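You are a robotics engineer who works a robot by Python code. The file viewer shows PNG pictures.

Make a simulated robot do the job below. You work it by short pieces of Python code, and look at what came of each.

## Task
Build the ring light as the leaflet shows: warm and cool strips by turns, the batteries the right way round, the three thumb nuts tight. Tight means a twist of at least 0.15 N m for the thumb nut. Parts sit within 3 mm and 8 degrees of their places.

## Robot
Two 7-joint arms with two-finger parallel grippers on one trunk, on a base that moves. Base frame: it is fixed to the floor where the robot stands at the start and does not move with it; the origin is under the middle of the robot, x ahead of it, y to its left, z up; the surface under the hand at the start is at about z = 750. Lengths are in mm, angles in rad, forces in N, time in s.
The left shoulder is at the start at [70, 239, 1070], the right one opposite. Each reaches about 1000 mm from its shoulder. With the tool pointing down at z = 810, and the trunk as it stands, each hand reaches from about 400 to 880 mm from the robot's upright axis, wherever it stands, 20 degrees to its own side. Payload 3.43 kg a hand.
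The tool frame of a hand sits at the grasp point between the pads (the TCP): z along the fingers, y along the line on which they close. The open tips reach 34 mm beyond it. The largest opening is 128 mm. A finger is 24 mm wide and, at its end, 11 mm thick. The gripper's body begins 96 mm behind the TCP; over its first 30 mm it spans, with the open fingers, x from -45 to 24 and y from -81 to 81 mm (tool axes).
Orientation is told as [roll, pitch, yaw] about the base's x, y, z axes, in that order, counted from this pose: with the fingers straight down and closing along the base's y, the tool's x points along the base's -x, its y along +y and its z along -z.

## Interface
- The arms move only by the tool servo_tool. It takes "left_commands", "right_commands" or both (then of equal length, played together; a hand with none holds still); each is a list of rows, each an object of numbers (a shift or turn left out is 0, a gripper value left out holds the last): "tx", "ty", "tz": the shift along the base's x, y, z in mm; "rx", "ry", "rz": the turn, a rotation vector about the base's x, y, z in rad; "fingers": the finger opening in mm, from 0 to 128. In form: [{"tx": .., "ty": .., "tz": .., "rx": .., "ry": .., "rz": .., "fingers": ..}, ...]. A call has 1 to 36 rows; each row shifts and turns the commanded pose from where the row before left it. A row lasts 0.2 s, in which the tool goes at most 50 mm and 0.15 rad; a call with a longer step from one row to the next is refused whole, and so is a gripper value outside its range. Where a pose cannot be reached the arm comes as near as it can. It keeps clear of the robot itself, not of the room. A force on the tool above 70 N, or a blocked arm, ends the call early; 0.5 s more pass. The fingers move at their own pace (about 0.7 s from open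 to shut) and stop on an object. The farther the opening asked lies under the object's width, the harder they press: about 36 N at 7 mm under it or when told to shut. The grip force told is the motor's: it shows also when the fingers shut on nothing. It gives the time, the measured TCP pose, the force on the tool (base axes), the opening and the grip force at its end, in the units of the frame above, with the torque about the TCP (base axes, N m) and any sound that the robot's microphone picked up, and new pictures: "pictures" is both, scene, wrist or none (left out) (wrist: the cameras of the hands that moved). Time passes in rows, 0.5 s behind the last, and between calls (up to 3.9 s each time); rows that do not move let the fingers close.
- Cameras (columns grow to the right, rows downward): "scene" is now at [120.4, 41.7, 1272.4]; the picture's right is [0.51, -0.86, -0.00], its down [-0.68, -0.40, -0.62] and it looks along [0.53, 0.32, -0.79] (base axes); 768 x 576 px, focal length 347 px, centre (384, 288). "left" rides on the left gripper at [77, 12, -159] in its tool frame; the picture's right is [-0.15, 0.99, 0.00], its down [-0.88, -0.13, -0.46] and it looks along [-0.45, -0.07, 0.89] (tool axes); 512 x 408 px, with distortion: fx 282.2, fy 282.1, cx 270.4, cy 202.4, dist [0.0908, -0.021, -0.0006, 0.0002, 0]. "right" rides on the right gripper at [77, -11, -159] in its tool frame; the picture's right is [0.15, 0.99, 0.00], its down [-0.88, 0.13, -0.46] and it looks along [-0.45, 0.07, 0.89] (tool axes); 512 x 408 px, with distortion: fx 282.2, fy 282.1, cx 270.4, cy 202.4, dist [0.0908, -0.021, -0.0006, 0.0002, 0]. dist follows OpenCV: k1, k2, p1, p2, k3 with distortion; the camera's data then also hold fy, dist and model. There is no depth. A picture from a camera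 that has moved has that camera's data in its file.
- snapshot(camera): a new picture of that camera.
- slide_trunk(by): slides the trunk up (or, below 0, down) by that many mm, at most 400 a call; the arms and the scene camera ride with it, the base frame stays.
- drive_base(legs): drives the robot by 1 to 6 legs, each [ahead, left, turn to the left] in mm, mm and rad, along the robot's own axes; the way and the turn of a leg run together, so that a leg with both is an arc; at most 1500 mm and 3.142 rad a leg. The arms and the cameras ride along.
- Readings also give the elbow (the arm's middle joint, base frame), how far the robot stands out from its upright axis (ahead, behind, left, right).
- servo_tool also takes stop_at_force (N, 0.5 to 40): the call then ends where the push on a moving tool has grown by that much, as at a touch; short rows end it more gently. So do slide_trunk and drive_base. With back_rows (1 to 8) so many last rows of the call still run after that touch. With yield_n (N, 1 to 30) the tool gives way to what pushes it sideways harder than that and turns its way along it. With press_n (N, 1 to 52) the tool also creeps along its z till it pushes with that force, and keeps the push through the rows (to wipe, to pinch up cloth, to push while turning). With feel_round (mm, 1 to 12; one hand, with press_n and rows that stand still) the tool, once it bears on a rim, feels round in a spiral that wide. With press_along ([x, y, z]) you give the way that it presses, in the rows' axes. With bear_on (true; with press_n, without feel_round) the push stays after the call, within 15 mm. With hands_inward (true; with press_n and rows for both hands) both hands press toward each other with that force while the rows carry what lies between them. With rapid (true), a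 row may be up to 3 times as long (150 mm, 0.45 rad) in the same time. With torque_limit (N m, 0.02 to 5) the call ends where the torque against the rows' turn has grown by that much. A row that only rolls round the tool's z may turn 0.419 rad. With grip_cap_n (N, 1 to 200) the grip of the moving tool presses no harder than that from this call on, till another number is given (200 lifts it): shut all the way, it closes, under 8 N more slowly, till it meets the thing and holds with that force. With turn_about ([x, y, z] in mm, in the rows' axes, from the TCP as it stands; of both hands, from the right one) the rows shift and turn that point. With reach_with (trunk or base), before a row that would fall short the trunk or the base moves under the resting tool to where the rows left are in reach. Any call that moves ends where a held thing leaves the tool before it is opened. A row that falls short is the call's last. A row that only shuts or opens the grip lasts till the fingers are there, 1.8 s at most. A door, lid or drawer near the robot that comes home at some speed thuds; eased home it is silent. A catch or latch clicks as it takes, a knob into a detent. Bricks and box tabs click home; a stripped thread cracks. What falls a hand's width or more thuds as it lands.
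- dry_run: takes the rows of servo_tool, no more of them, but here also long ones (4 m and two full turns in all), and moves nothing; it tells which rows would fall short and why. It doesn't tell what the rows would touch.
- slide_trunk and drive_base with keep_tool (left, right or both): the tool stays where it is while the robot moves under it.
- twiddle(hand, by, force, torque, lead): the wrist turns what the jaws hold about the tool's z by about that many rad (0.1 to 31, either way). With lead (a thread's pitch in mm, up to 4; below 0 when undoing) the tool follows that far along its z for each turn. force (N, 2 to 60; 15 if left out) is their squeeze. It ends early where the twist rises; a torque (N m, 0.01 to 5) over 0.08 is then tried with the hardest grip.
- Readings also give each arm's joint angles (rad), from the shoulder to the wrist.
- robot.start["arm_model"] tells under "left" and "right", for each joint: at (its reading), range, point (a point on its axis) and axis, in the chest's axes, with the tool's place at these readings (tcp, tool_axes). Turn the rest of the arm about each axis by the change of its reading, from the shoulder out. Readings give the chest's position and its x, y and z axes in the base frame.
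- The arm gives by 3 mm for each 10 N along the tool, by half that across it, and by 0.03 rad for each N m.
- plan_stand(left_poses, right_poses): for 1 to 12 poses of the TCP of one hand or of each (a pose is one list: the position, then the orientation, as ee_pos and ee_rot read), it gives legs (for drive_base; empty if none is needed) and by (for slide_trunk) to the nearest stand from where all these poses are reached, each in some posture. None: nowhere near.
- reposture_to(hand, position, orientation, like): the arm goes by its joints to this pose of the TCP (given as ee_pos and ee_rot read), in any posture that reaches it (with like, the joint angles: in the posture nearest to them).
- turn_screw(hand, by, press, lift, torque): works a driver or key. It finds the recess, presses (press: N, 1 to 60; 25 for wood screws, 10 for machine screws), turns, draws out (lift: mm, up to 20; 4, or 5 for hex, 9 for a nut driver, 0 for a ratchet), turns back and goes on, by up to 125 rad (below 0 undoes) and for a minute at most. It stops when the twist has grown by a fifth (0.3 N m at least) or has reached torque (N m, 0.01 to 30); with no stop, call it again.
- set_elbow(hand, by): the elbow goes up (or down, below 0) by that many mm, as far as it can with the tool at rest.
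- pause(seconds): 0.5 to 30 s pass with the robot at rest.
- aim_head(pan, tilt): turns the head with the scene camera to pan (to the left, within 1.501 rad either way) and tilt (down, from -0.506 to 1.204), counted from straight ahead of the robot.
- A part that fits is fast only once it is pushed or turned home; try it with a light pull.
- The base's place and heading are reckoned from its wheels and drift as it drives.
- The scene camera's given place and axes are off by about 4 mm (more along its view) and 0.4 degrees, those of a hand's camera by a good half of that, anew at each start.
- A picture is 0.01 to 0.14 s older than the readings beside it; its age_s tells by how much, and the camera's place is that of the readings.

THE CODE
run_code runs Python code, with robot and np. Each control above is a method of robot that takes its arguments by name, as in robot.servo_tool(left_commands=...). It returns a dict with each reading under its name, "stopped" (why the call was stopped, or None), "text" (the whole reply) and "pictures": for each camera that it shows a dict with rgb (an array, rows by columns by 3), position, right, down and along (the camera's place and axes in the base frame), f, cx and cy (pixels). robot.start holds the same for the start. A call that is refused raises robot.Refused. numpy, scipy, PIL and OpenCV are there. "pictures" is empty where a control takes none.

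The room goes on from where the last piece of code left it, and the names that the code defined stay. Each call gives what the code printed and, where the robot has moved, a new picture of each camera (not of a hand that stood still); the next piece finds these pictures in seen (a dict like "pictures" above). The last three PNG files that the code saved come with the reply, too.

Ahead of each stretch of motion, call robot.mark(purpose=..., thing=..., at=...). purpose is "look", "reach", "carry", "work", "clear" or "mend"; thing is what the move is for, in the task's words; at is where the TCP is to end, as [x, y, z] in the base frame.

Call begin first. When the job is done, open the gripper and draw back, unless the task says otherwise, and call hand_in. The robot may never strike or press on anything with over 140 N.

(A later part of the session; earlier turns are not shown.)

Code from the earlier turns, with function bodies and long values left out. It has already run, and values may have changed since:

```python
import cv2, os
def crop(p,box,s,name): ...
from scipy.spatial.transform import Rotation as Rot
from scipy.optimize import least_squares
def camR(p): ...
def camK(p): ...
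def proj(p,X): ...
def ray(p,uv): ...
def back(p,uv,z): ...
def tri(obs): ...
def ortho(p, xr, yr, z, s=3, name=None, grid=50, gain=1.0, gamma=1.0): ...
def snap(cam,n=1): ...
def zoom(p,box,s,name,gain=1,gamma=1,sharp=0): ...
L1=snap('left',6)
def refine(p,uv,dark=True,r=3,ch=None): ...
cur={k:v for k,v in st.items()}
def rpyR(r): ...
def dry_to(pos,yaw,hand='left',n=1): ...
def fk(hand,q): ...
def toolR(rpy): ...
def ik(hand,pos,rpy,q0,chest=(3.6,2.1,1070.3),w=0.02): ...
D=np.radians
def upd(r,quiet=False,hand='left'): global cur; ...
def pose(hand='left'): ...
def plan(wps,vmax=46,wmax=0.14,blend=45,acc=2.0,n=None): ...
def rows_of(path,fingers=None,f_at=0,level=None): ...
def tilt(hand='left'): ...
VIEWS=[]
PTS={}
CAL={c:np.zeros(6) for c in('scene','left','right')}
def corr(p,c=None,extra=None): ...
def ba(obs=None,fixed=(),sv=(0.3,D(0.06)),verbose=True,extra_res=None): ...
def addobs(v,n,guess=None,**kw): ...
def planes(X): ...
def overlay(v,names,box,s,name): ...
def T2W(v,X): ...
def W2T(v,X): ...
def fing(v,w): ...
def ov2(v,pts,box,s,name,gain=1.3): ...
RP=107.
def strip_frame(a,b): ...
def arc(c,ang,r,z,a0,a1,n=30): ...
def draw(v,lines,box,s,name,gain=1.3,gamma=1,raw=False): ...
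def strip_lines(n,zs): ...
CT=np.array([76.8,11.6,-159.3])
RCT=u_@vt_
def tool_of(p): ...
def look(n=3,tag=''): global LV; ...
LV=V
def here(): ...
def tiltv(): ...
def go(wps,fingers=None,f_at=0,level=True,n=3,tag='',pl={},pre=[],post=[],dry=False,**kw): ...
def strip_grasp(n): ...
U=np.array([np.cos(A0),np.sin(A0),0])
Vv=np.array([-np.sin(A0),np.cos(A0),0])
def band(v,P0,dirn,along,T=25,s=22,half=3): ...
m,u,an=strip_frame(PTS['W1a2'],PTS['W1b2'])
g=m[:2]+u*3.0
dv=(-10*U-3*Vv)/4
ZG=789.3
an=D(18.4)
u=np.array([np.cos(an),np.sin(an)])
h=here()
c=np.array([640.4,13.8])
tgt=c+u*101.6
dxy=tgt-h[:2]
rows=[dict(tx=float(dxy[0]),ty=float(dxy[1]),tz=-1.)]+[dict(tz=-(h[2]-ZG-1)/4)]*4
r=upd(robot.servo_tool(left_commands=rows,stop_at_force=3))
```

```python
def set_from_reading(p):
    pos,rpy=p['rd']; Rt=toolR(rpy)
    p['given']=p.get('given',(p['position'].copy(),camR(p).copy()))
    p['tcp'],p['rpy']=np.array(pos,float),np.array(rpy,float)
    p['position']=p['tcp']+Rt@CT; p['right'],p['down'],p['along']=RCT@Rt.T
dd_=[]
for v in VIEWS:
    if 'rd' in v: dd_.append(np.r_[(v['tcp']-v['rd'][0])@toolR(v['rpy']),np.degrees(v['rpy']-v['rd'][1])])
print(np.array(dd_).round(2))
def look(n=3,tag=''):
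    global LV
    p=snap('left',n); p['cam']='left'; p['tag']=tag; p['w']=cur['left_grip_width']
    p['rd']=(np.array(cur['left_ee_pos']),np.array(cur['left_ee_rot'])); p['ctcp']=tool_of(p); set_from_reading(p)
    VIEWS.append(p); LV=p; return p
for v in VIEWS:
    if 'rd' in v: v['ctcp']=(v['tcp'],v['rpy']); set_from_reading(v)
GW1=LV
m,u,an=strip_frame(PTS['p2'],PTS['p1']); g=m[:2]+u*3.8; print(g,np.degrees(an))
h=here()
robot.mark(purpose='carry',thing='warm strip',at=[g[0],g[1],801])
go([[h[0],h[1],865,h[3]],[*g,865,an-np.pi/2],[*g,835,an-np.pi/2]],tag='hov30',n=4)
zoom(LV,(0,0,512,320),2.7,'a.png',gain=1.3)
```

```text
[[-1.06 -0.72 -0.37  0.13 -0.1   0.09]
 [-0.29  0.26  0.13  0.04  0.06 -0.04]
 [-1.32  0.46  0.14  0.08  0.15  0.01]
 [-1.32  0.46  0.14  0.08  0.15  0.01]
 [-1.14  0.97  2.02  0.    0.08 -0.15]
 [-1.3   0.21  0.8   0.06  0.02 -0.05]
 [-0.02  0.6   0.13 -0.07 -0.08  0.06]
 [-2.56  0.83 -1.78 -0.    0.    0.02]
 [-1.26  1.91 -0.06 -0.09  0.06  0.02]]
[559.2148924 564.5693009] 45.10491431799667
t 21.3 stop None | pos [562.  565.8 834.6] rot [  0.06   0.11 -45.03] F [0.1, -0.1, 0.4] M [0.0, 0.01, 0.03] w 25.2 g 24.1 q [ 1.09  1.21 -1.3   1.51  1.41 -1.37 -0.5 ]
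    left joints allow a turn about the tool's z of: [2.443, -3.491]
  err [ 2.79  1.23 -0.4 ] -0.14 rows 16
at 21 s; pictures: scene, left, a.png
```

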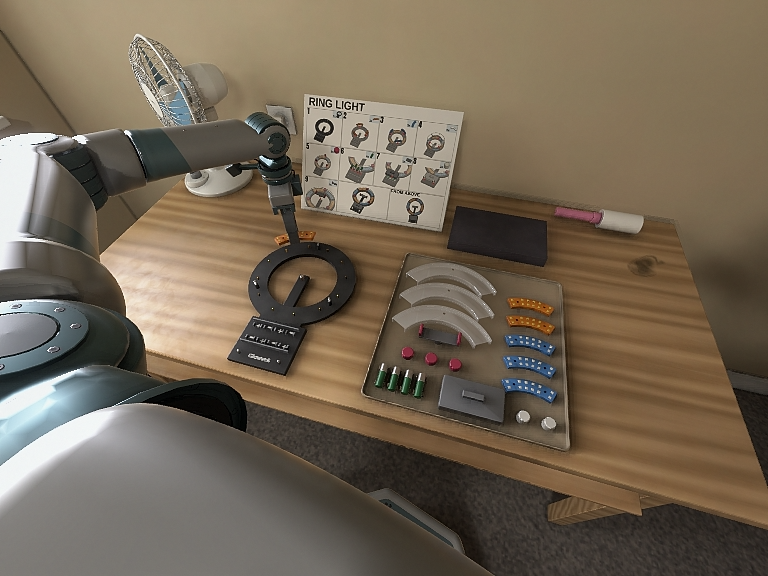

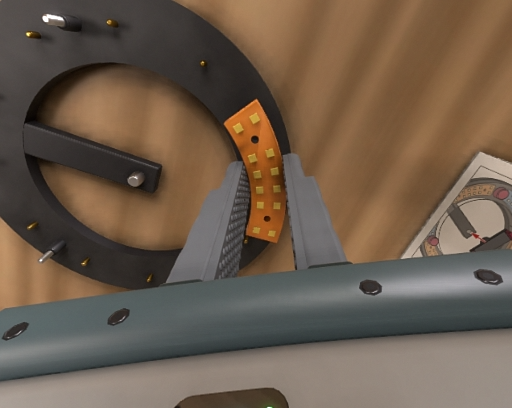

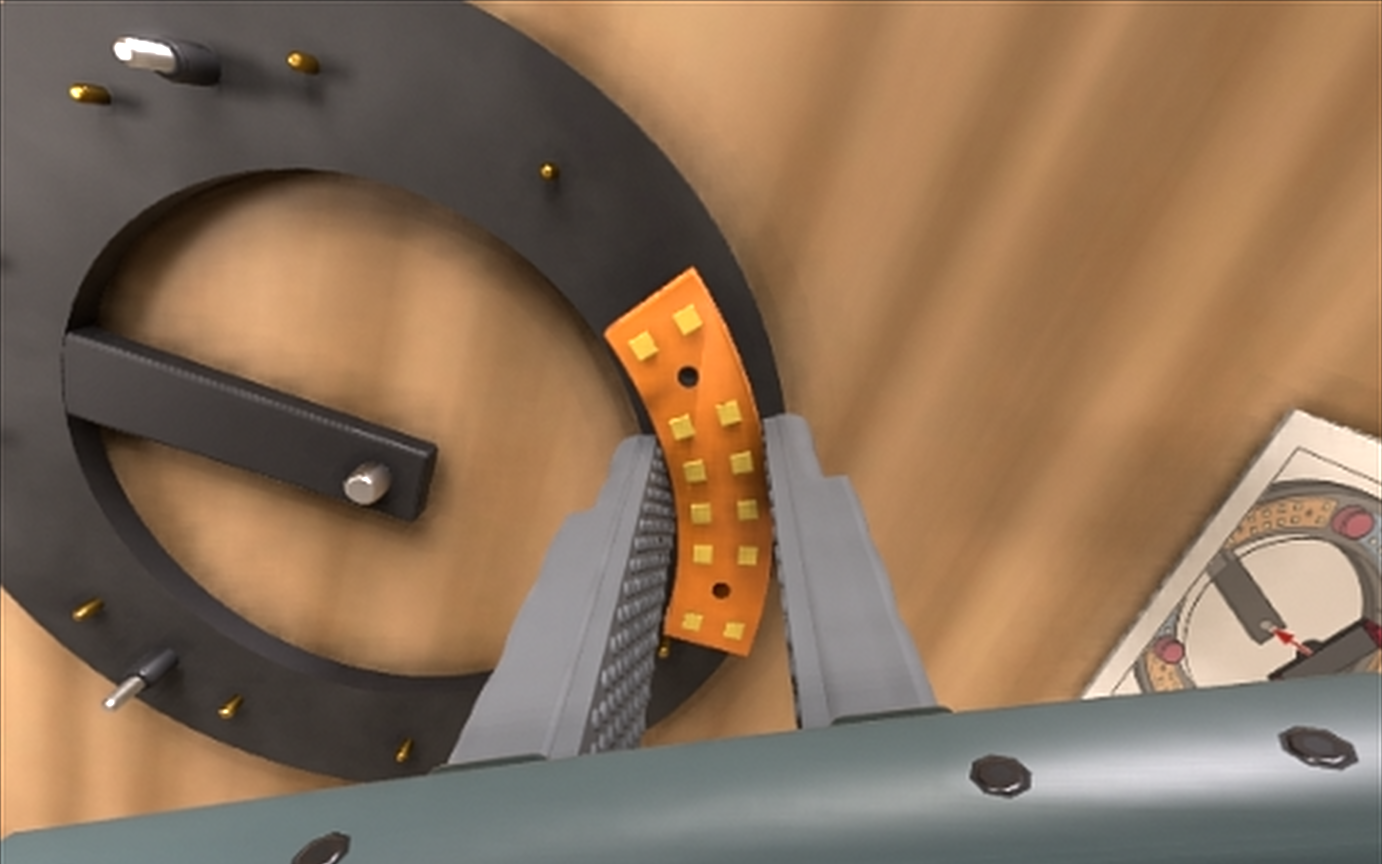

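```python
H30=LV
zoom(H30,(15,0,135,55),11,'a.png',gain=1.5);zoom(H30,(15,205,165,295),9,'b.png',gain=1.5);zoom(H30,(185,45,305,255),5,'c.png',gain=1.3)
```

```text
at 21 s; pictures: a.png, b.png, c.png
```

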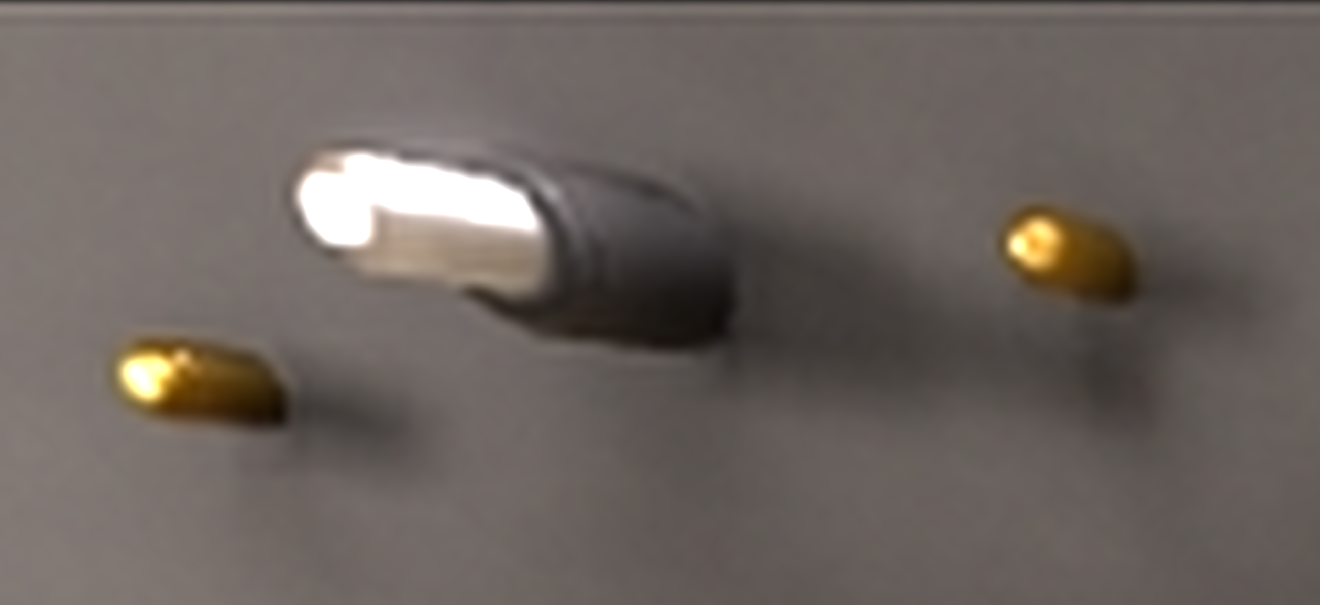

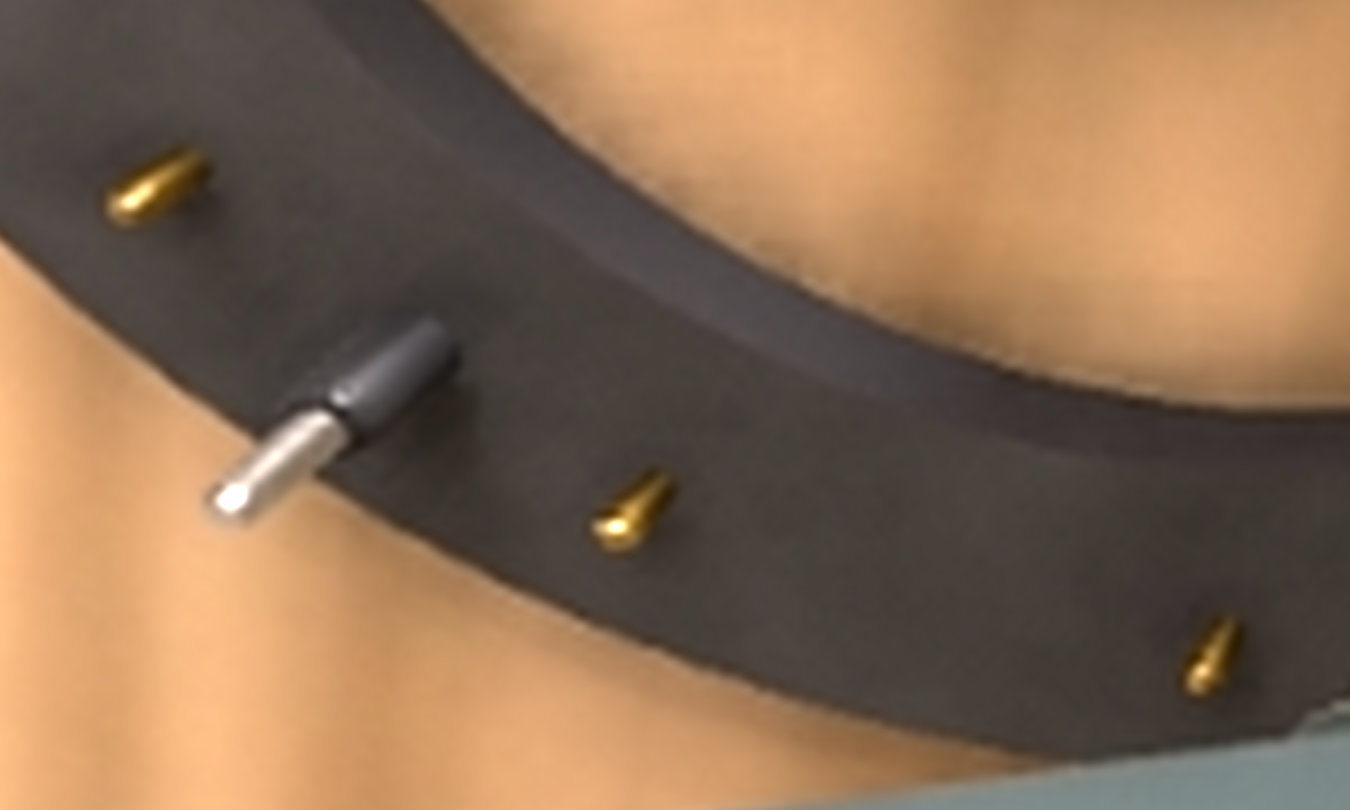

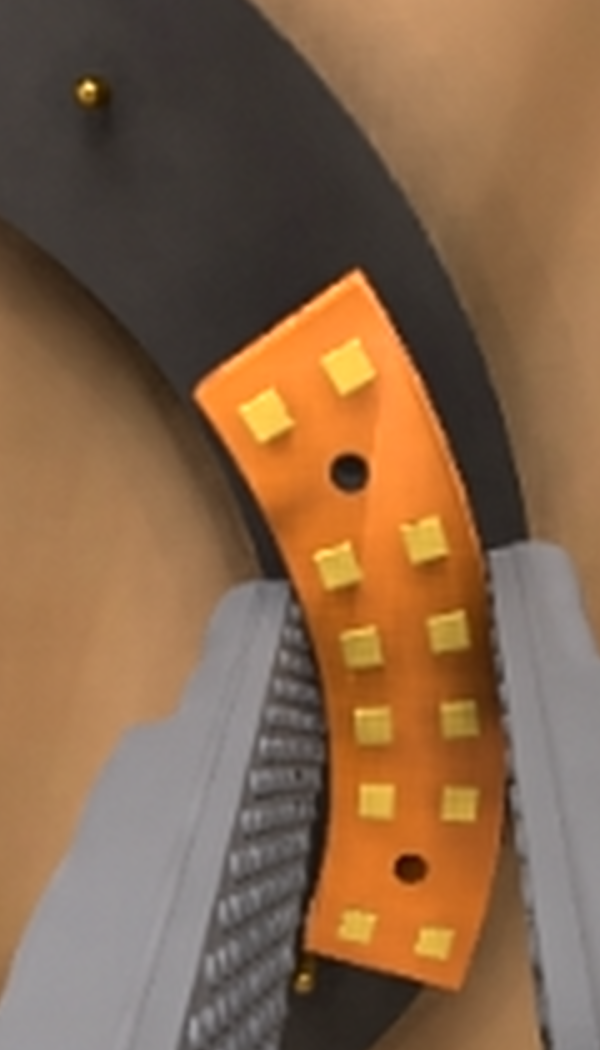

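```python
from scipy.ndimage import map_coordinates, gaussian_filter1d
s=ba(extra_res=planes,sv=(0.6,D(0.12)),verbose=False); print(CAL['left'][:3].round(2),np.degrees(CAL['left'][3:]).round(2))
def lin(v):
    if 'lin' not in v: v['lin']=(np.clip(v['rgbf'],0,255)/255.)**2.0
    return v['lin']
def find_edges(v,X,Xn,q=None,w=(1/3,1/3,1/3),pol=1,rng=3.0,minc=0.02):
    """X: model points, Xn: points a little toward the side that is brighter (pol=1)"""
    q=corr(v) if q is None else q
    u=proj(q,X);n=proj(q,Xn)-u;n/=np.linalg.norm(n,axis=1,keepdims=True)+1e-9
    g=lin(v)@np.array(w); ts=np.arange(-rng-1,rng+1.01,0.1); tg=np.c_[-n[:,1],n[:,0]]
    pr=0
    for k in(-.7,0,.7):
        P=u[:,None]+ts[None,:,None]*n[:,None]+k*tg[:,None]
        pr=pr+map_coordinates(g,[P[...,1],P[...,0]],order=3,mode='nearest')/3
    dg=gaussian_filter1d(pr,5,axis=1,order=1)*10
    dg=np.abs(dg) if pol==0 else dg*pol
    dg[:,:10]=-9;dg[:,-10:]=-9
    i=dg.argmax(1);c=dg.max(1); H,W=g.shape
    ok=(c>minc)&(i>10)&(i<len(ts)-11)&(u[:,0]>5)&(u[:,0]<W-6)&(u[:,1]>5)&(u[:,1]<H-6)
    return u+ts[i][:,None]*n,n,ok
def hand_mask(v,uv):
    # True where the gripper's body or fingers hide the picture
    q=corr(v); w=v.get('w',128)/2; bad=uv[:,1]>(300-uv[:,0]*0.11)-8
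    for s in(-1,1):
        c=np.array([[x,s*(w+t),z] for x in(-14,14) for t,z in((-2,36),(13,36),(22,10),(32,-96),(-2,-96))])
        hull=cv2.convexHull(proj(q,T2W(v,c)).astype(np.float32))
        bad|=np.array([cv2.pointPolygonTest(hull,(float(a),float(b)),True)>-3 for a,b in uv])
    return bad
RING=dict(cx=484.0,cy=488.9,a=D(15.2),zt=764.,ri=83.,ro=130.,hp=8.)
PA=np.radians([-14,14,46,74,106,134,166,194,226,254,286,314])
def ringP(R,r,a,z):
    a=np.asarray(a,float); return np.stack([R['cx']+r*np.cos(R['a']+a),R['cy']+r*np.sin(R['a']+a),np.zeros_like(a)+z],-1)
def ring_lines(R,col=(0,255,0)):
    aa=np.linspace(0,2*np.pi,200)
    L=[(ringP(R,R['ri'],aa,R['zt']),col),(ringP(R,R['ro'],aa,R['zt']),col)]
    for a in PA: L.append(([ringP(R,RP,a,R['zt']),ringP(R,RP,a,R['zt']+R['hp'])],(255,0,255)))
    for a in np.radians([0,120,240]): L.append(([ringP(R,RP,a,R['zt']),ringP(R,RP,a,R['zt']+28)],(0,255,255)))
    return L
draw(H30,ring_lines(RING),(0,0,330,300),3.6,'a.png')
draw(L1,ring_lines(RING),(160,0,400,230),4.5,'b.png')
```

```text
[0.96 1.15 3.8 ] [-0.    0.18  0.05]
at 21 s; pictures: a.png, b.png
```

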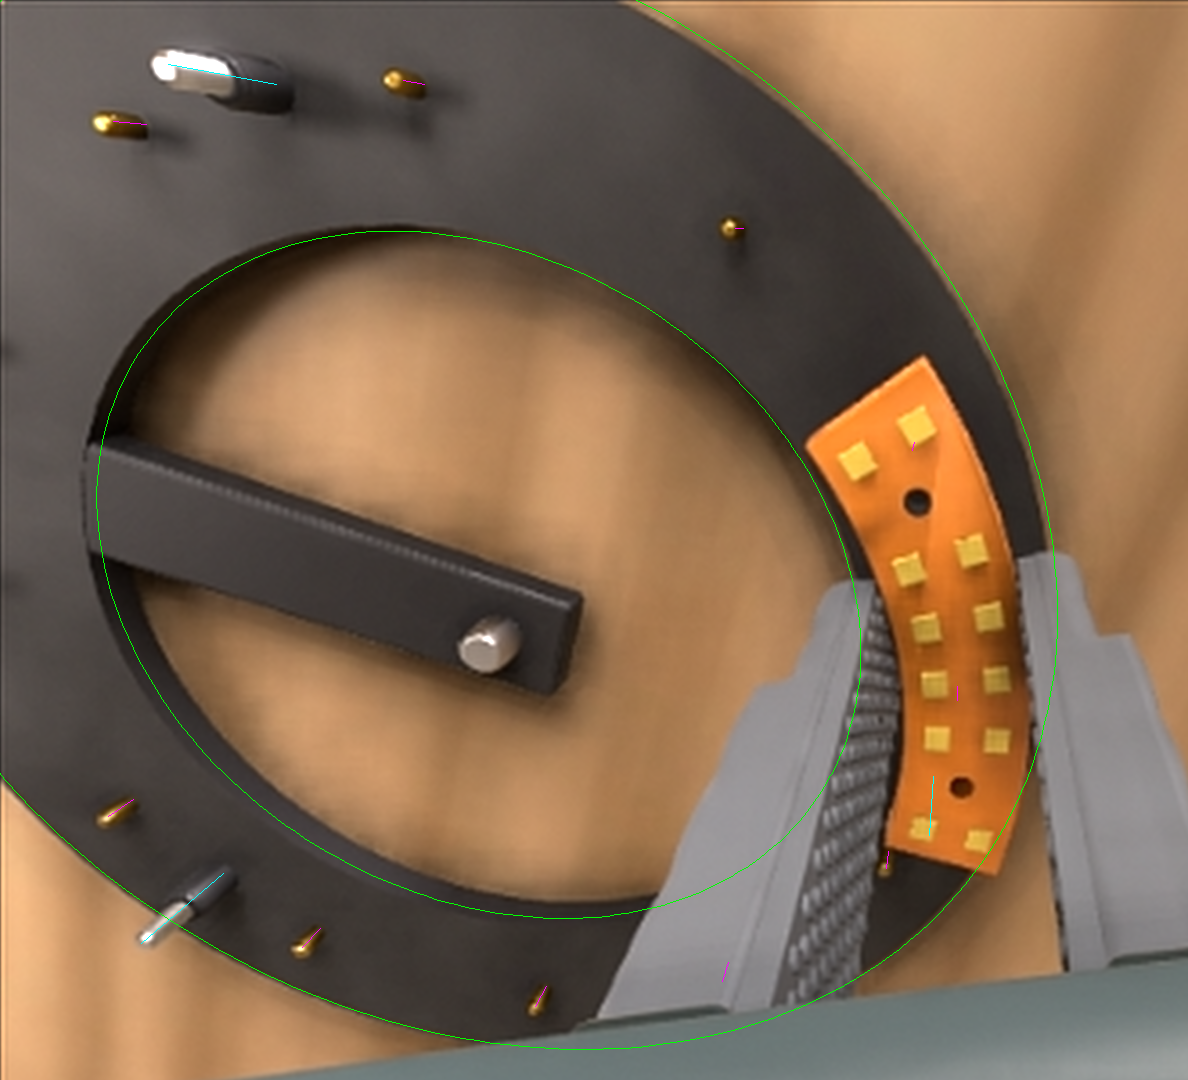

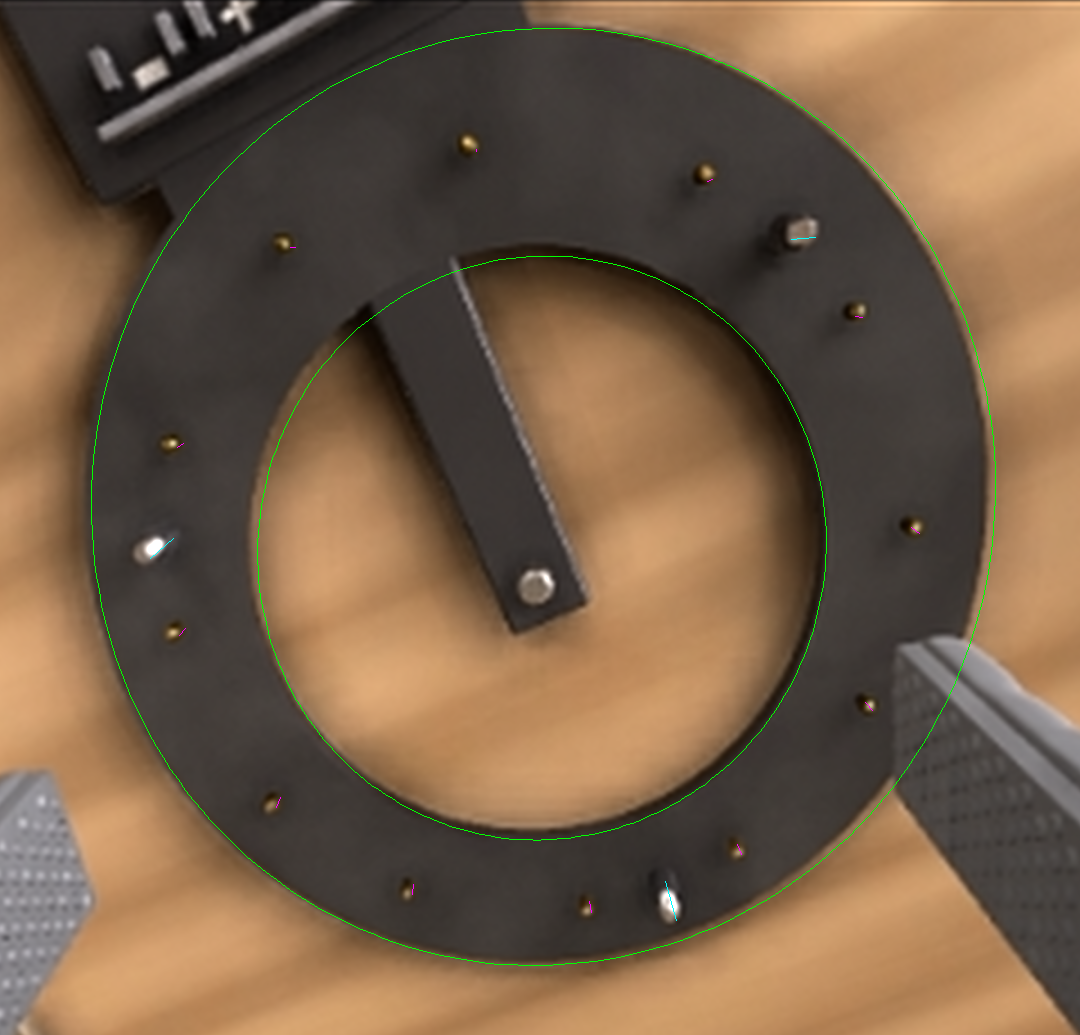

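```python
def pin_obs(v,R,idx,q=None):
    q=corr(v) if q is None else q; a=v['rgbf']; out={}
    ch=(a[...,0]-a[...,2])/(a[...,0]+a[...,2]+40)
    for i in idx:
        X=np.array([ringP(R,RP,PA[i],R['zt']+t) for t in(0,R['hp']/2,R['hp'])]); u=proj(q,X)
        if hand_mask(v,u).any() or u[:,0].min()<8 or u[:,1].min()<8 or u[:,0].max()>503: continue
        c=u[1].copy(); ax=u[2]-u[0]; L=np.linalg.norm(ax)/2; ax/=2*L+1e-9
        rad=2.4*282/((X[1]-q['position'])@q['along'])*1.15+2.5
        for it in range(5):
            yy,xx=np.mgrid[int(c[1])-18:int(c[1])+19,int(c[0])-18:int(c[0])+19]
            ins=(yy>=0)&(xx>=0)&(yy<408)&(xx<512); yy=yy[ins];xx=xx[ins]
            dx=np.c_[xx,yy]-c; t=np.clip(dx@ax,-L,L); dist=np.linalg.norm(dx-t[:,None]*ax,axis=1)
            m=dist<rad; bg=np.median(ch[yy,xx][(dist>rad)&(dist<rad+2)]); val=ch[yy,xx]-bg
            hi=np.percentile(val[m],90)
            w=np.clip((val/hi-0.15)/0.5,0,1)*m
            if hi<0.08 or w.sum()<3: c=None;break
            c=np.array([(w*xx).sum(),(w*yy).sum()])/w.sum()
        if c is not None and np.linalg.norm(c-u[1])<7: out[i]=(c,ax,L)
    return out
def ring_edges(v,R,q=None,skip=None,rng=3.0):
    q=corr(v) if q is None else q; aa=np.radians(np.arange(0,360,2.)); out=[]
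    for key,sg in(('ri',-1),('ro',1)):
        X=ringP(R,R[key],aa,R['zt']);Xn=ringP(R,R[key]+sg,aa,R['zt'])
        facing=((q['position']-X)*(Xn-X)).sum(1)   # >0: wall visible
        u,n,ok=find_edges(v,X,Xn,q,w=(.7,.3,0),rng=rng,minc=0.012)
        ad=np.degrees(aa)
        ok&=(facing<-3)&~hand_mask(v,u)&(np.abs(ad-180)>(14 if key=='ri' else 40))
        if skip is not None: ok&=~skip(u)
        out.append((key,aa[ok],u[ok],n[ok]))
    return out
def held_skip(v,pts,m=4):
    hull=cv2.convexHull(proj(corr(v),T2W(v,pts)).astype(np.float32))
    return lambda uv:np.array([cv2.pointPolygonTest(hull,(float(a),float(b)),True)>-m for a,b in uv])
STRIPBOX=np.array([[x,y,z] for x,y in((53,-1),(42,-23),(-53,-1),(-42,-23),(25,11),(-25,11),(0,13)) for z in(25,36)])
def fit_ring(v,R0,free=('cx','cy','a','zt'),skip=None,pins=range(12),edges=True,verbose=True,tiltsig=D(0.12),zsig=None):
    R=dict(R0); tl=np.zeros(2); q0=corr(v)
    def cam(tl):
        Rm=Rot.from_rotvec([tl[0],tl[1],0]).as_matrix(); q=dict(q0)
        q['position']=v['tcp']+Rm@(q0['position']-v['tcp']); q['right'],q['down'],q['along']=camR(q0)@Rm.T; return q
    for it in range(3):
        q=cam(tl); po=pin_obs(v,R,pins,q)
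        if skip is not None: po={i:o for i,o in po.items() if not skip(np.array([o[0]-o[1]*(o[2]+3),o[0]+o[1]*(o[2]+3)])).any()}
        eo=ring_edges(v,R,q,skip,rng=5. if it==0 else 2.5) if edges else []
        def f(x,split=False):
            r=dict(R);r.update(zip(free,x[2:]));q=cam(x[:2]);res=[x[:2]/tiltsig];pe=[];ee=[]
            if zsig: res.append([(r['zt']-R0['zt'])/zsig])
            for i,(c,ax,L) in po.items():
                e=proj(q,ringP(r,RP,PA[i],r['zt']+r['hp']/2))-c; e=np.array([e@ax,e[0]*ax[1]-e[1]*ax[0]]); pe.append(e)
                res.append(e/np.array([0.2+0.08*L,0.2]))
            for key,aa,u,n in eo:
                if len(aa)==0: continue
                e=((proj(q,ringP(r,r[key],aa,r['zt']))-u)*n).sum(1); ee.append(e); res.append(e/0.6)
            return (pe,ee) if split else np.concatenate(res)
        s=least_squares(f,np.r_[tl,[R[k] for k in free]],loss='soft_l1',x_scale='jac')
        tl=s.x[:2];R.update(zip(free,s.x[2:]))
    pe,ee=f(s.x,True); cov=np.linalg.pinv(s.jac.T@s.jac)
    if verbose:
        print('ring',{k:round(float(np.degrees(R[k]) if k=='a' else R[k]),2) for k in free},'tilt',np.degrees(tl).round(2),'sd',np.sqrt(np.diag(cov))[2:].round(3))
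        print('  pins',{i:tuple(e.round(1)) for i,e in zip(po,pe)}.__repr__().replace('np.float64',''),'edges',[(len(e),float(np.median(np.abs(e)).round(2))) for e in ee])
    return R,cam(tl),tl
RING.update(ri=85,ro=129,cx=483.5,cy=489.5,zt=765)
Ra,qa,_=fit_ring(L1,RING,('cx','cy','a','zt','ri','ro','hp'))
Rb,qb,_=fit_ring(H30,RING,('cx','cy','a','zt','ri','ro','hp'),skip=held_skip(H30,STRIPBOX))
draw(dict(qb),ring_lines(Rb),(0,0,330,300),3.6,'a.png',raw=True)
```

```text
ring {'cx': 482.75, 'cy': 487.97, 'a': 15.34, 'zt': 765.64, 'ri': 66.15, 'ro': 129.34, 'hp': 11.04} tilt [ 0.17 -0.04] sd [0.485 0.659 0.001 0.851 0.365 0.268 1.716]
  pins {0: ((0.1), (-0.1)), 1: ((0.1), (0.1)), 3: ((-0.2), (-0.1)), 4: ((-0.2), (-0.0)), 5: ((-0.3), (-0.1)), 6: ((-0.0), (0.1)), 7: ((0.1), (-0.3)), 8: ((0.1), (-0.1)), 9: ((0.1), (0.0)), 10: ((0.1), (-0.1)), 11: ((0.0), (-0.0))} edges [(6, 0.45), (119, 0.08)]
ring {'cx': 483.67, 'cy': 488.11, 'a': 15.45, 'zt': 765.53, 'ri': 14.72, 'ro': 129.12, 'hp': 8.39} tilt [-0.11  0.02] sd [0.19  0.173 0.001 0.866 0.289 0.469 1.146]
  pins {3: ((-0.2), (0.0)), 4: ((0.0), (-0.1)), 5: ((0.0), (0.1)), 8: ((0.2), (0.0)), 9: ((-0.1), (0.0))} edges [(34, 0.64), (27, 0.05)]
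at 21 s; pictures: a.png
```

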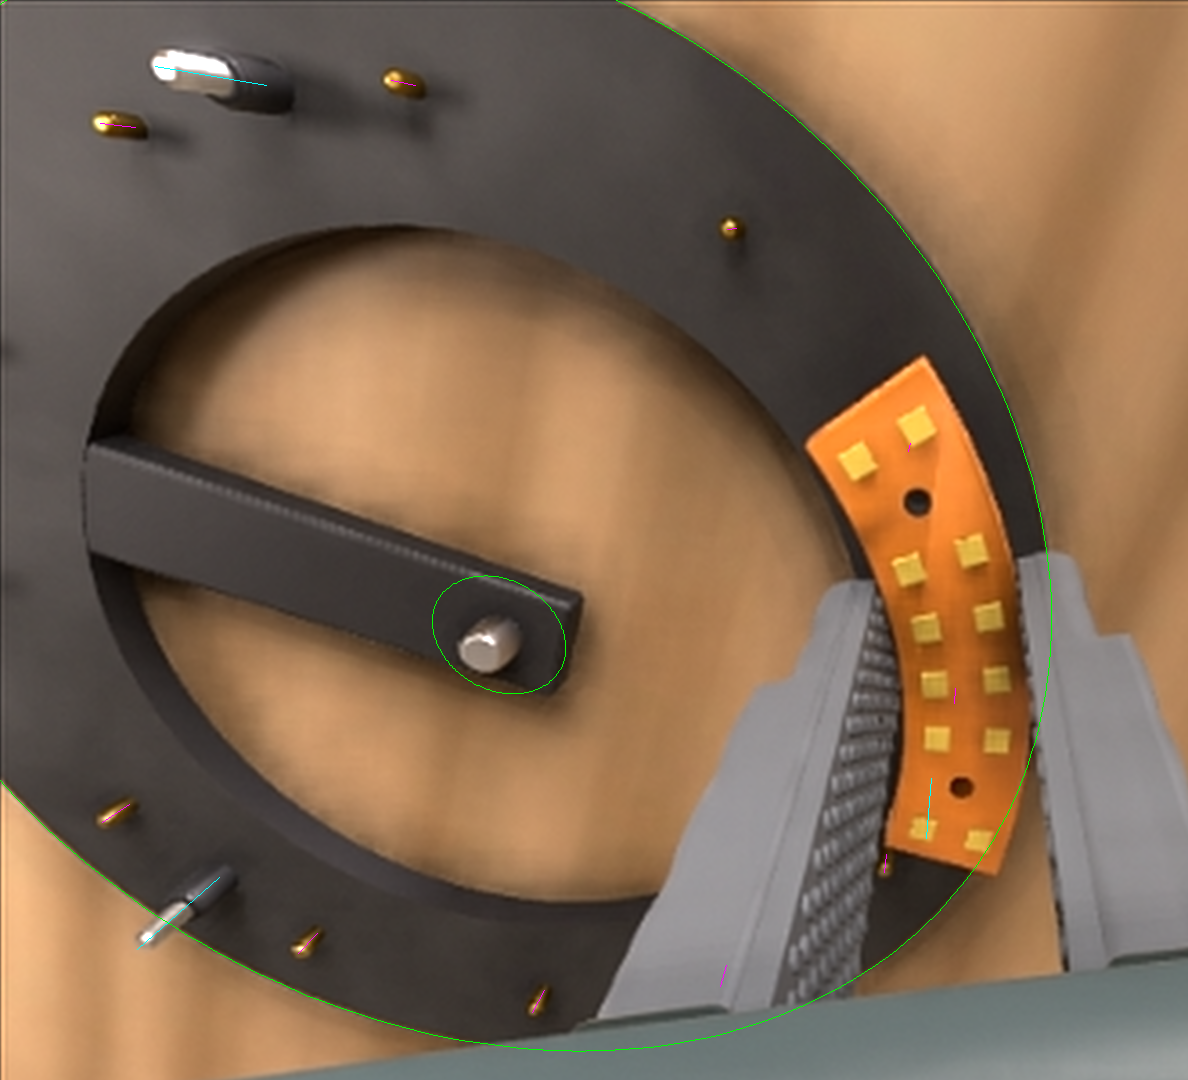

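```python
RING.update(cx=483.7,cy=488.1,a=D(15.45),zt=765.5,ri=85.,ro=129.15,hp=8.5)
_re=ring_edges
def ring_edges(v,R,q=None,skip=None,rng=3.0): return _re(v,R,q,skip,rng)[1:]
# part frame (strip): origin on the top face at the arc's middle, X radial outward, Y tangential (ccw), Z up
def partW(v,x,P,q=None):
    # x: [tx,ty,tz (tool axes), yaw, pitch, roll]; the part's X lies along +-tool y
    sg=v.get('side',1); B=np.array([[0,sg,0],[sg,0,0],[0,0,-1.]]).T
    Rm=B@Rot.from_euler('zxy',x[3:6]).as_matrix()
    return T2W(v,np.asarray(P,float)@Rm.T+x[:3])
def pol(r,a,z=0.):
    a=np.asarray(a,float); r=np.asarray(r,float); return np.stack([r*np.cos(a)-RP,r*np.sin(a),np.zeros_like(a*r)+z],-1)
SM=dict(rh=2.6,hw=12.,ae=D(26.))
def strip_feats(M):
    th=np.linspace(0,2*np.pi,24,endpoint=False); cs=np.c_[np.cos(th),np.sin(th),0*th]; F=[]
    for a in(D(16),D(-16)): F.append((pol(RP,a)+M['rh']*cs,pol(RP,a)+(M['rh']+1)*cs,'hole'))
    aa=np.radians(np.r_[np.arange(-24,-8.5,1.),np.arange(9,24.5,1.)])
    F.append((pol(RP+M['hw'],aa),pol(RP+M['hw']-1,aa),'edge'));F.append((pol(RP-M['hw'],aa),pol(RP-M['hw']+1,aa),'edge'))
    rr=np.linspace(RP-9,RP+9,10)
    for s in(1,-1): F.append((pol(rr,s*M['ae']+0*rr),pol(rr,s*(M['ae']-0.01)+0*rr),'edge'))
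    return F
def fit_strip(v,x0,col='W',free=(),verbose=True,zsig=0.7):
    q=corr(v); x=np.array(x0,float); M=dict(SM)
    wh=(.8,.2,0) if col=='W' else (0,.3,.7); we=(1,0,-1.5) if col=='W' else (-1,0,1)
    for it in range(4):
        ob=[]
        for P,Pn,kind in strip_feats(M):
            X=partW(v,x,P);Xn=partW(v,x,Pn)
            u,n,ok=find_edges(v,X,Xn,q,w=wh if kind=='hole' else we,rng=(3.0 if it<2 else 1.5),minc=0.01)
            if kind=='edge': ok&=(((q['position']-X)*(X-Xn)).sum(1)/np.linalg.norm(X-Xn,axis=1)<0)&~hand_mask(v,u)
            ob.append((u,n,ok))
        def f(y,split=False):
            m=dict(M);m.update(zip(free,y[6:]));res=[[(y[2]-x0[2])/zsig,y[4]/D(0.5),y[5]/D(0.5)]];ee=[]
            for (P,Pn,kind),(u,n,ok) in zip(strip_feats(m),ob):
                e=((proj(q,partW(v,y[:6],P))-u)*n).sum(1)[ok];ee.append(e);res.append(e/(0.3 if kind=='hole' else 0.5))
            return ee if split else np.concatenate(res)
        s=least_squares(f,np.r_[x,[M[k] for k in free]],loss='soft_l1',x_scale='jac');x=s.x[:6];M.update(zip(free,s.x[6:]))
    if verbose: print('strip',x[:3].round(2),np.degrees(x[3:]).round(2),{k:round(float(M[k]),3) for k in free},[(len(e),float(np.mean(e).round(2)),float(np.std(e).round(2))) for e in f(s.x,True) if len(e)])
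    return x
def strip_guess(v,ua=(255,139.5),ub=(267,218.5),zt=25.5):
    q=corr(v); out=[]
    for u in(ua,ub):
        u=refine(v,u,r=6); d=ray(q,u)[0]@toolR(v['rpy']); c=W2T(v,q['position']); out.append(c+d*(zt-c[2])/d[2])
    a,b=out; m=(a+b)/2; t=(a-b)/np.linalg.norm(a-b); sg=v.get('side',1)
    print('holes in tool',a.round(2),b.round(2),np.linalg.norm(a-b).round(2))
    return np.r_[m[0],m[1]+sg*4.15,zt,-np.arctan2(t[1],t[0]),0,0]
x0=strip_guess(H30)
xs=fit_strip(H30,x0,free=('rh','hw','ae'),zsig=3)
xs0=fit_strip(GW1,x0,free=('rh','hw','ae'),zsig=3)
draw(H30,[(partW(H30,xs,P),(0,255,0)) for P,_,_ in strip_feats(SM)],(210,90,310,250),7,'a.png',gain=1.1)
```

```text
holes in tool [28.87 -4.38 25.5 ] [-30.92  -5.67  25.5 ] 59.81
strip [-0.18 -0.62 22.83] [-1.24  0.15  0.1 ] {'rh': 2.561, 'hw': 12.153, 'ae': 0.45} [(24, -0.06, 0.06), (24, 0.07, 0.08), (10, -0.1, 0.09), (12, 0.07, 0.05), (7, -0.0, 0.06)]
strip [-0.14 -0.61 22.75] [-1.13  0.24  0.2 ] {'rh': 2.548, 'hw': 12.131, 'ae': 0.45} [(24, -0.06, 0.07), (24, 0.07, 0.11), (11, -0.17, 0.06), (12, 0.14, 0.09), (7, 0.0, 0.1)]
at 21 s; pictures: a.png
```

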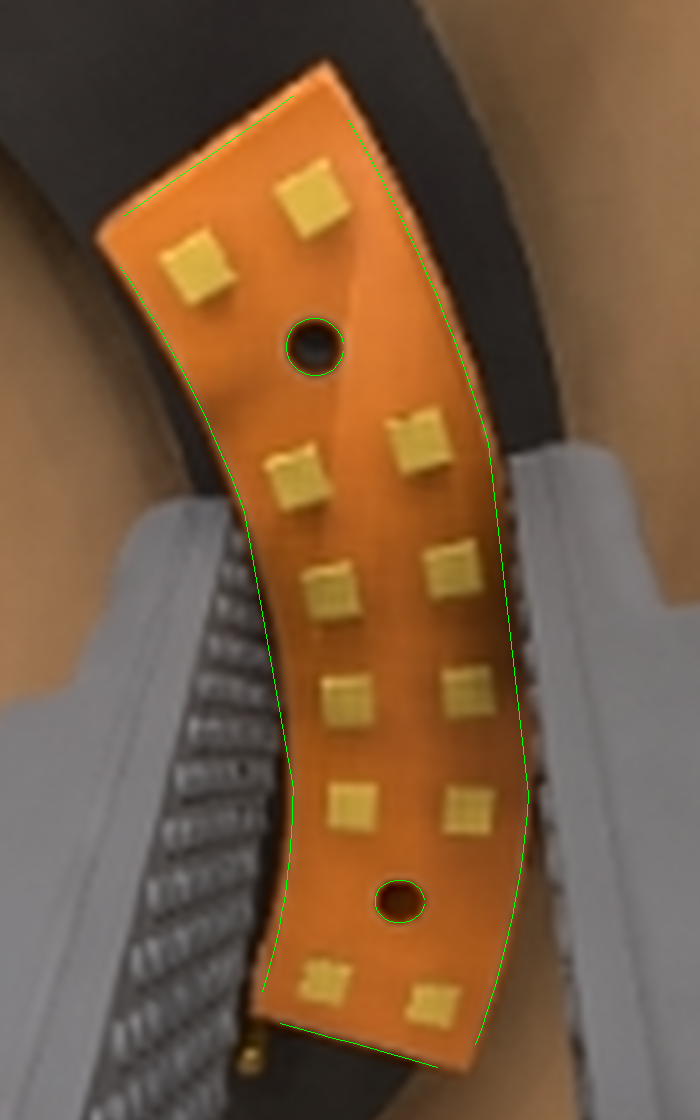

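```python
SM.update(rh=2.55,hw=12.14,ae=0.45)
def tilt_pts(v,tl,X): return v['tcp']+(np.asarray(X)-v['tcp'])@Rot.from_rotvec([tl[0],tl[1],0]).as_matrix().T
def rigid2(A,B,c):
    A=np.asarray(A)[:,:2];B=np.asarray(B)[:,:2];a=A-A.mean(0);b=B-B.mean(0)
    th=np.arctan2((a[:,0]*b[:,1]-a[:,1]*b[:,0]).sum(),(a*b).sum()); Rm=np.array([[np.cos(th),-np.sin(th)],[np.sin(th),np.cos(th)]])
    return B.mean(0)+Rm@(c[:2]-A.mean(0))-c[:2],th
PLACED=[]
def strip_skip(v):
    box=STRIPBOX*[1,v.get('side',1),1]; fs=[held_skip(v,box)]
    for th in PLACED:
        P=np.vstack([ringP(RING,r,D(th)+np.radians(np.linspace(-26,26,7)),RING['zt']+z) for r in(95,119) for z in(0,10)])
        fs.append(held_skip(v,W2T(v,P),1))
    return lambda uv:np.any([f(uv) for f in fs],0)
def align_strip(v,theta,xs,R0=None,name='a.png'):
    pins=[i for i in range(12) if not any(abs((np.degrees(PA[i])-t+180)%360-180)<20 for t in PLACED)]
    R,q,tl=fit_ring(v,R0 or RING,skip=strip_skip(v),pins=pins,zsig=0.7)
    A=tilt_pts(v,tl,partW(v,xs,[pol(RP,D(16),-10),pol(RP,D(-16),-10)]))
    B=ringP(R,RP,[D(theta+16),D(theta-16)],R['zt'])
    dxy,dth=rigid2(A,B,v['tcp']); gap=(A-B)[:,2]
    print('move',dxy.round(2),'turn',np.degrees(dth).round(2),'bottom over ring',gap.round(1))
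    draw(q,ring_lines(R),(0,0,512,300),2.7,name,raw=True)
    return dxy,dth,gap.mean(),R
dxy,dth,gap,R=align_strip(H30,30,xs)
h=here()
go([[h[0]+dxy[0],h[1]+dxy[1],h[2]-gap+12.5,h[3]+dth]],n=4,tag='low30',pl=dict(vmax=15))
xs=fit_strip(LV,xs)
dxy,dth,gap,R=align_strip(LV,30,xs)
```

```text
ring {'cx': 483.62, 'cy': 488.14, 'a': 15.46, 'zt': 765.32} tilt [-0.07  0.02] sd [0.18  0.143 0.001 0.36 ]
  pins {3: ((-0.1), (-0.0)), 4: ((-0.0), (-0.1)), 5: ((-0.0), (0.1)), 8: ((0.2), (0.0)), 9: ((-0.1), (-0.0))} edges [(27, 0.09)]
move [-2.97 -0.85] turn 1.74 bottom over ring [36.6 36.3]
t 22.7 stop None | pos [558.2 560.3 811.8] rot [ -0.52   0.34 -43.49] F [0.3, 0.7, -0.7] M [0.04, -0.01, 0.01] w 25.2 g 23.6 q [ 1.05  1.2  -1.31  1.5   1.4  -1.34 -0.46]
    left joints allow a turn about the tool's z of: [2.443, -3.491]
  err [-0.83 -4.65  1.16] -0.19 rows 4
strip [-0.16 -0.61 22.73] [-1.25  0.22  0.09] {} [(24, -0.06, 0.07), (24, 0.06, 0.07), (10, -0.05, 0.09), (12, 0.08, 0.04), (7, -0.02, 0.1)]
ring {'cx': 484.24, 'cy': 487.11, 'a': 15.29, 'zt': 765.61} tilt [-0.05 -0.  ] sd [0.135 0.107 0.001 0.323]
  pins {3: ((-0.1), (-0.0)), 4: ((-0.2), (-0.1)), 5: ((0.1), (0.1)), 8: ((0.4), (-0.0)), 9: ((0.2), (0.0))} edges [(21, 0.08)]
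move [2.  3.5] turn 0.03 bottom over ring [13.8 13.2]
at 23 s; pictures: scene, left, a.png
```

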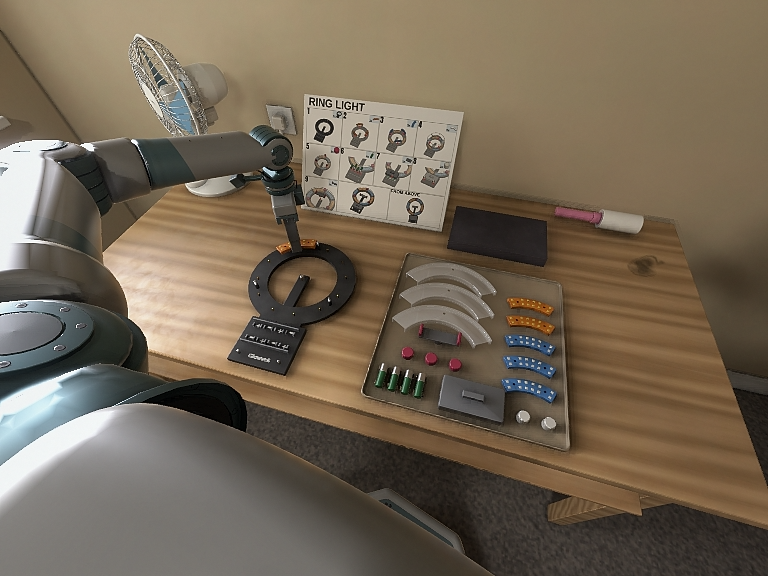

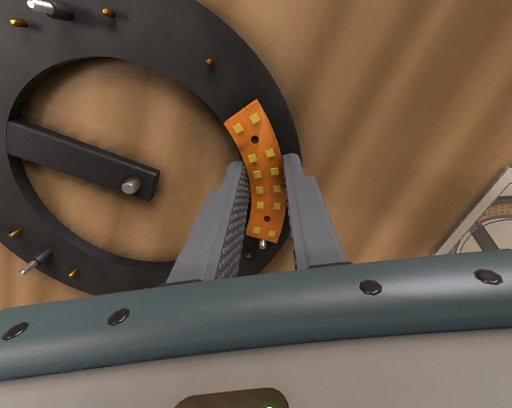

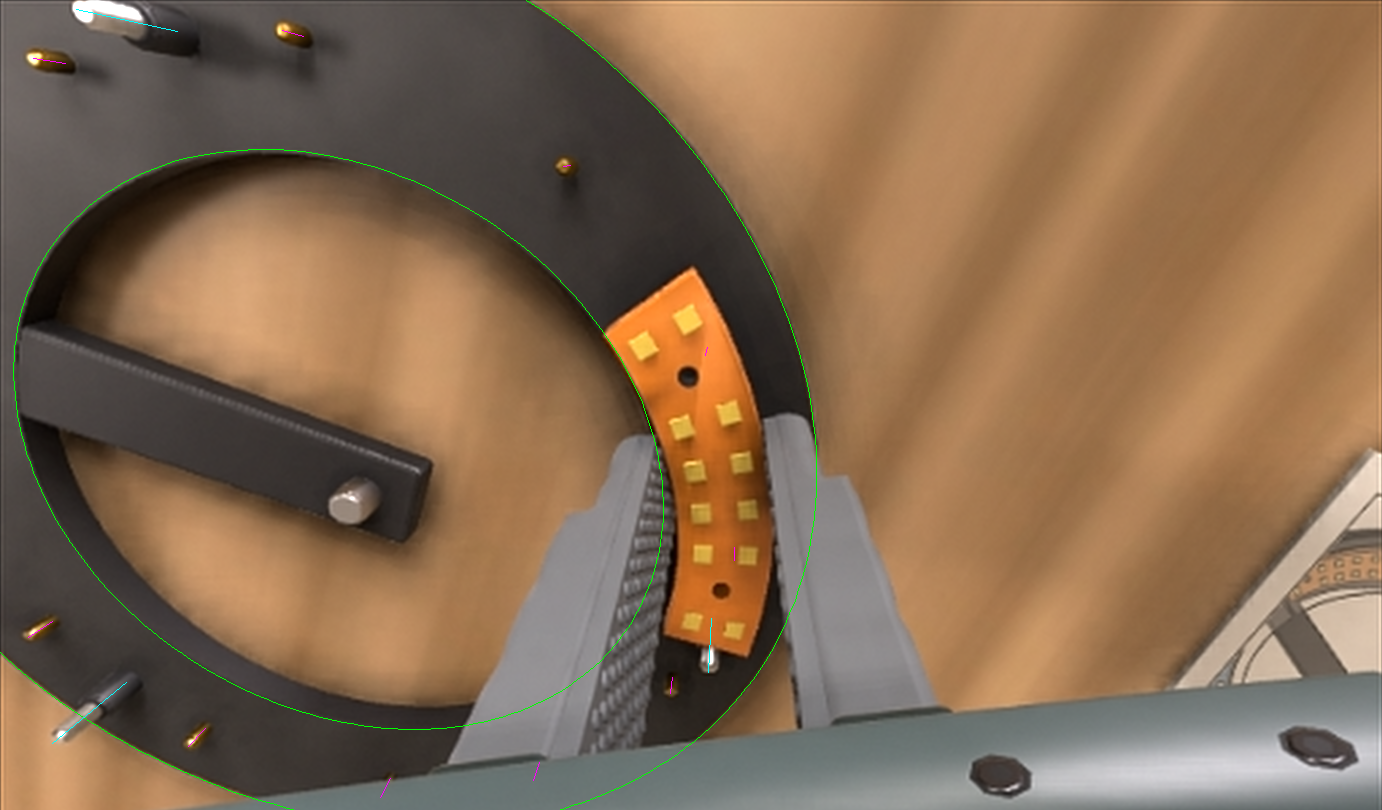

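```python
r=robot.snapshot(camera='left');print(r.keys(),r['text'])
upd(robot.pause(seconds=0.5)); look(3,'low30b')
dxy,dth,gap,R=align_strip(LV,30,xs)
```

```text
dict_keys(['stopped', 'text', 'taken', 'pictures']) taken
t 23.2 stop None | pos [558.1 560.4 811.7] rot [ -0.52   0.34 -43.49] F [0.5, 0.3, -0.5] M [0.01, -0.01, 0.0] w 25.2 g 23.6 q [ 1.05  1.2  -1.31  1.5   1.4  -1.34 -0.46]
ring {'cx': 484.32, 'cy': 487.04, 'a': 15.31, 'zt': 765.59} tilt [-0.05 -0.01] sd [0.134 0.105 0.001 0.322]
  pins {3: ((-0.1), (-0.0)), 4: ((-0.2), (-0.1)), 5: ((-0.0), (0.1)), 8: ((0.1), (0.0)), 9: ((0.2), (-0.0))} edges [(21, 0.09)]
move [2.15 3.37] turn 0.05 bottom over ring [13.7 13.2]
at 23 s; pictures: scene, a.png
```

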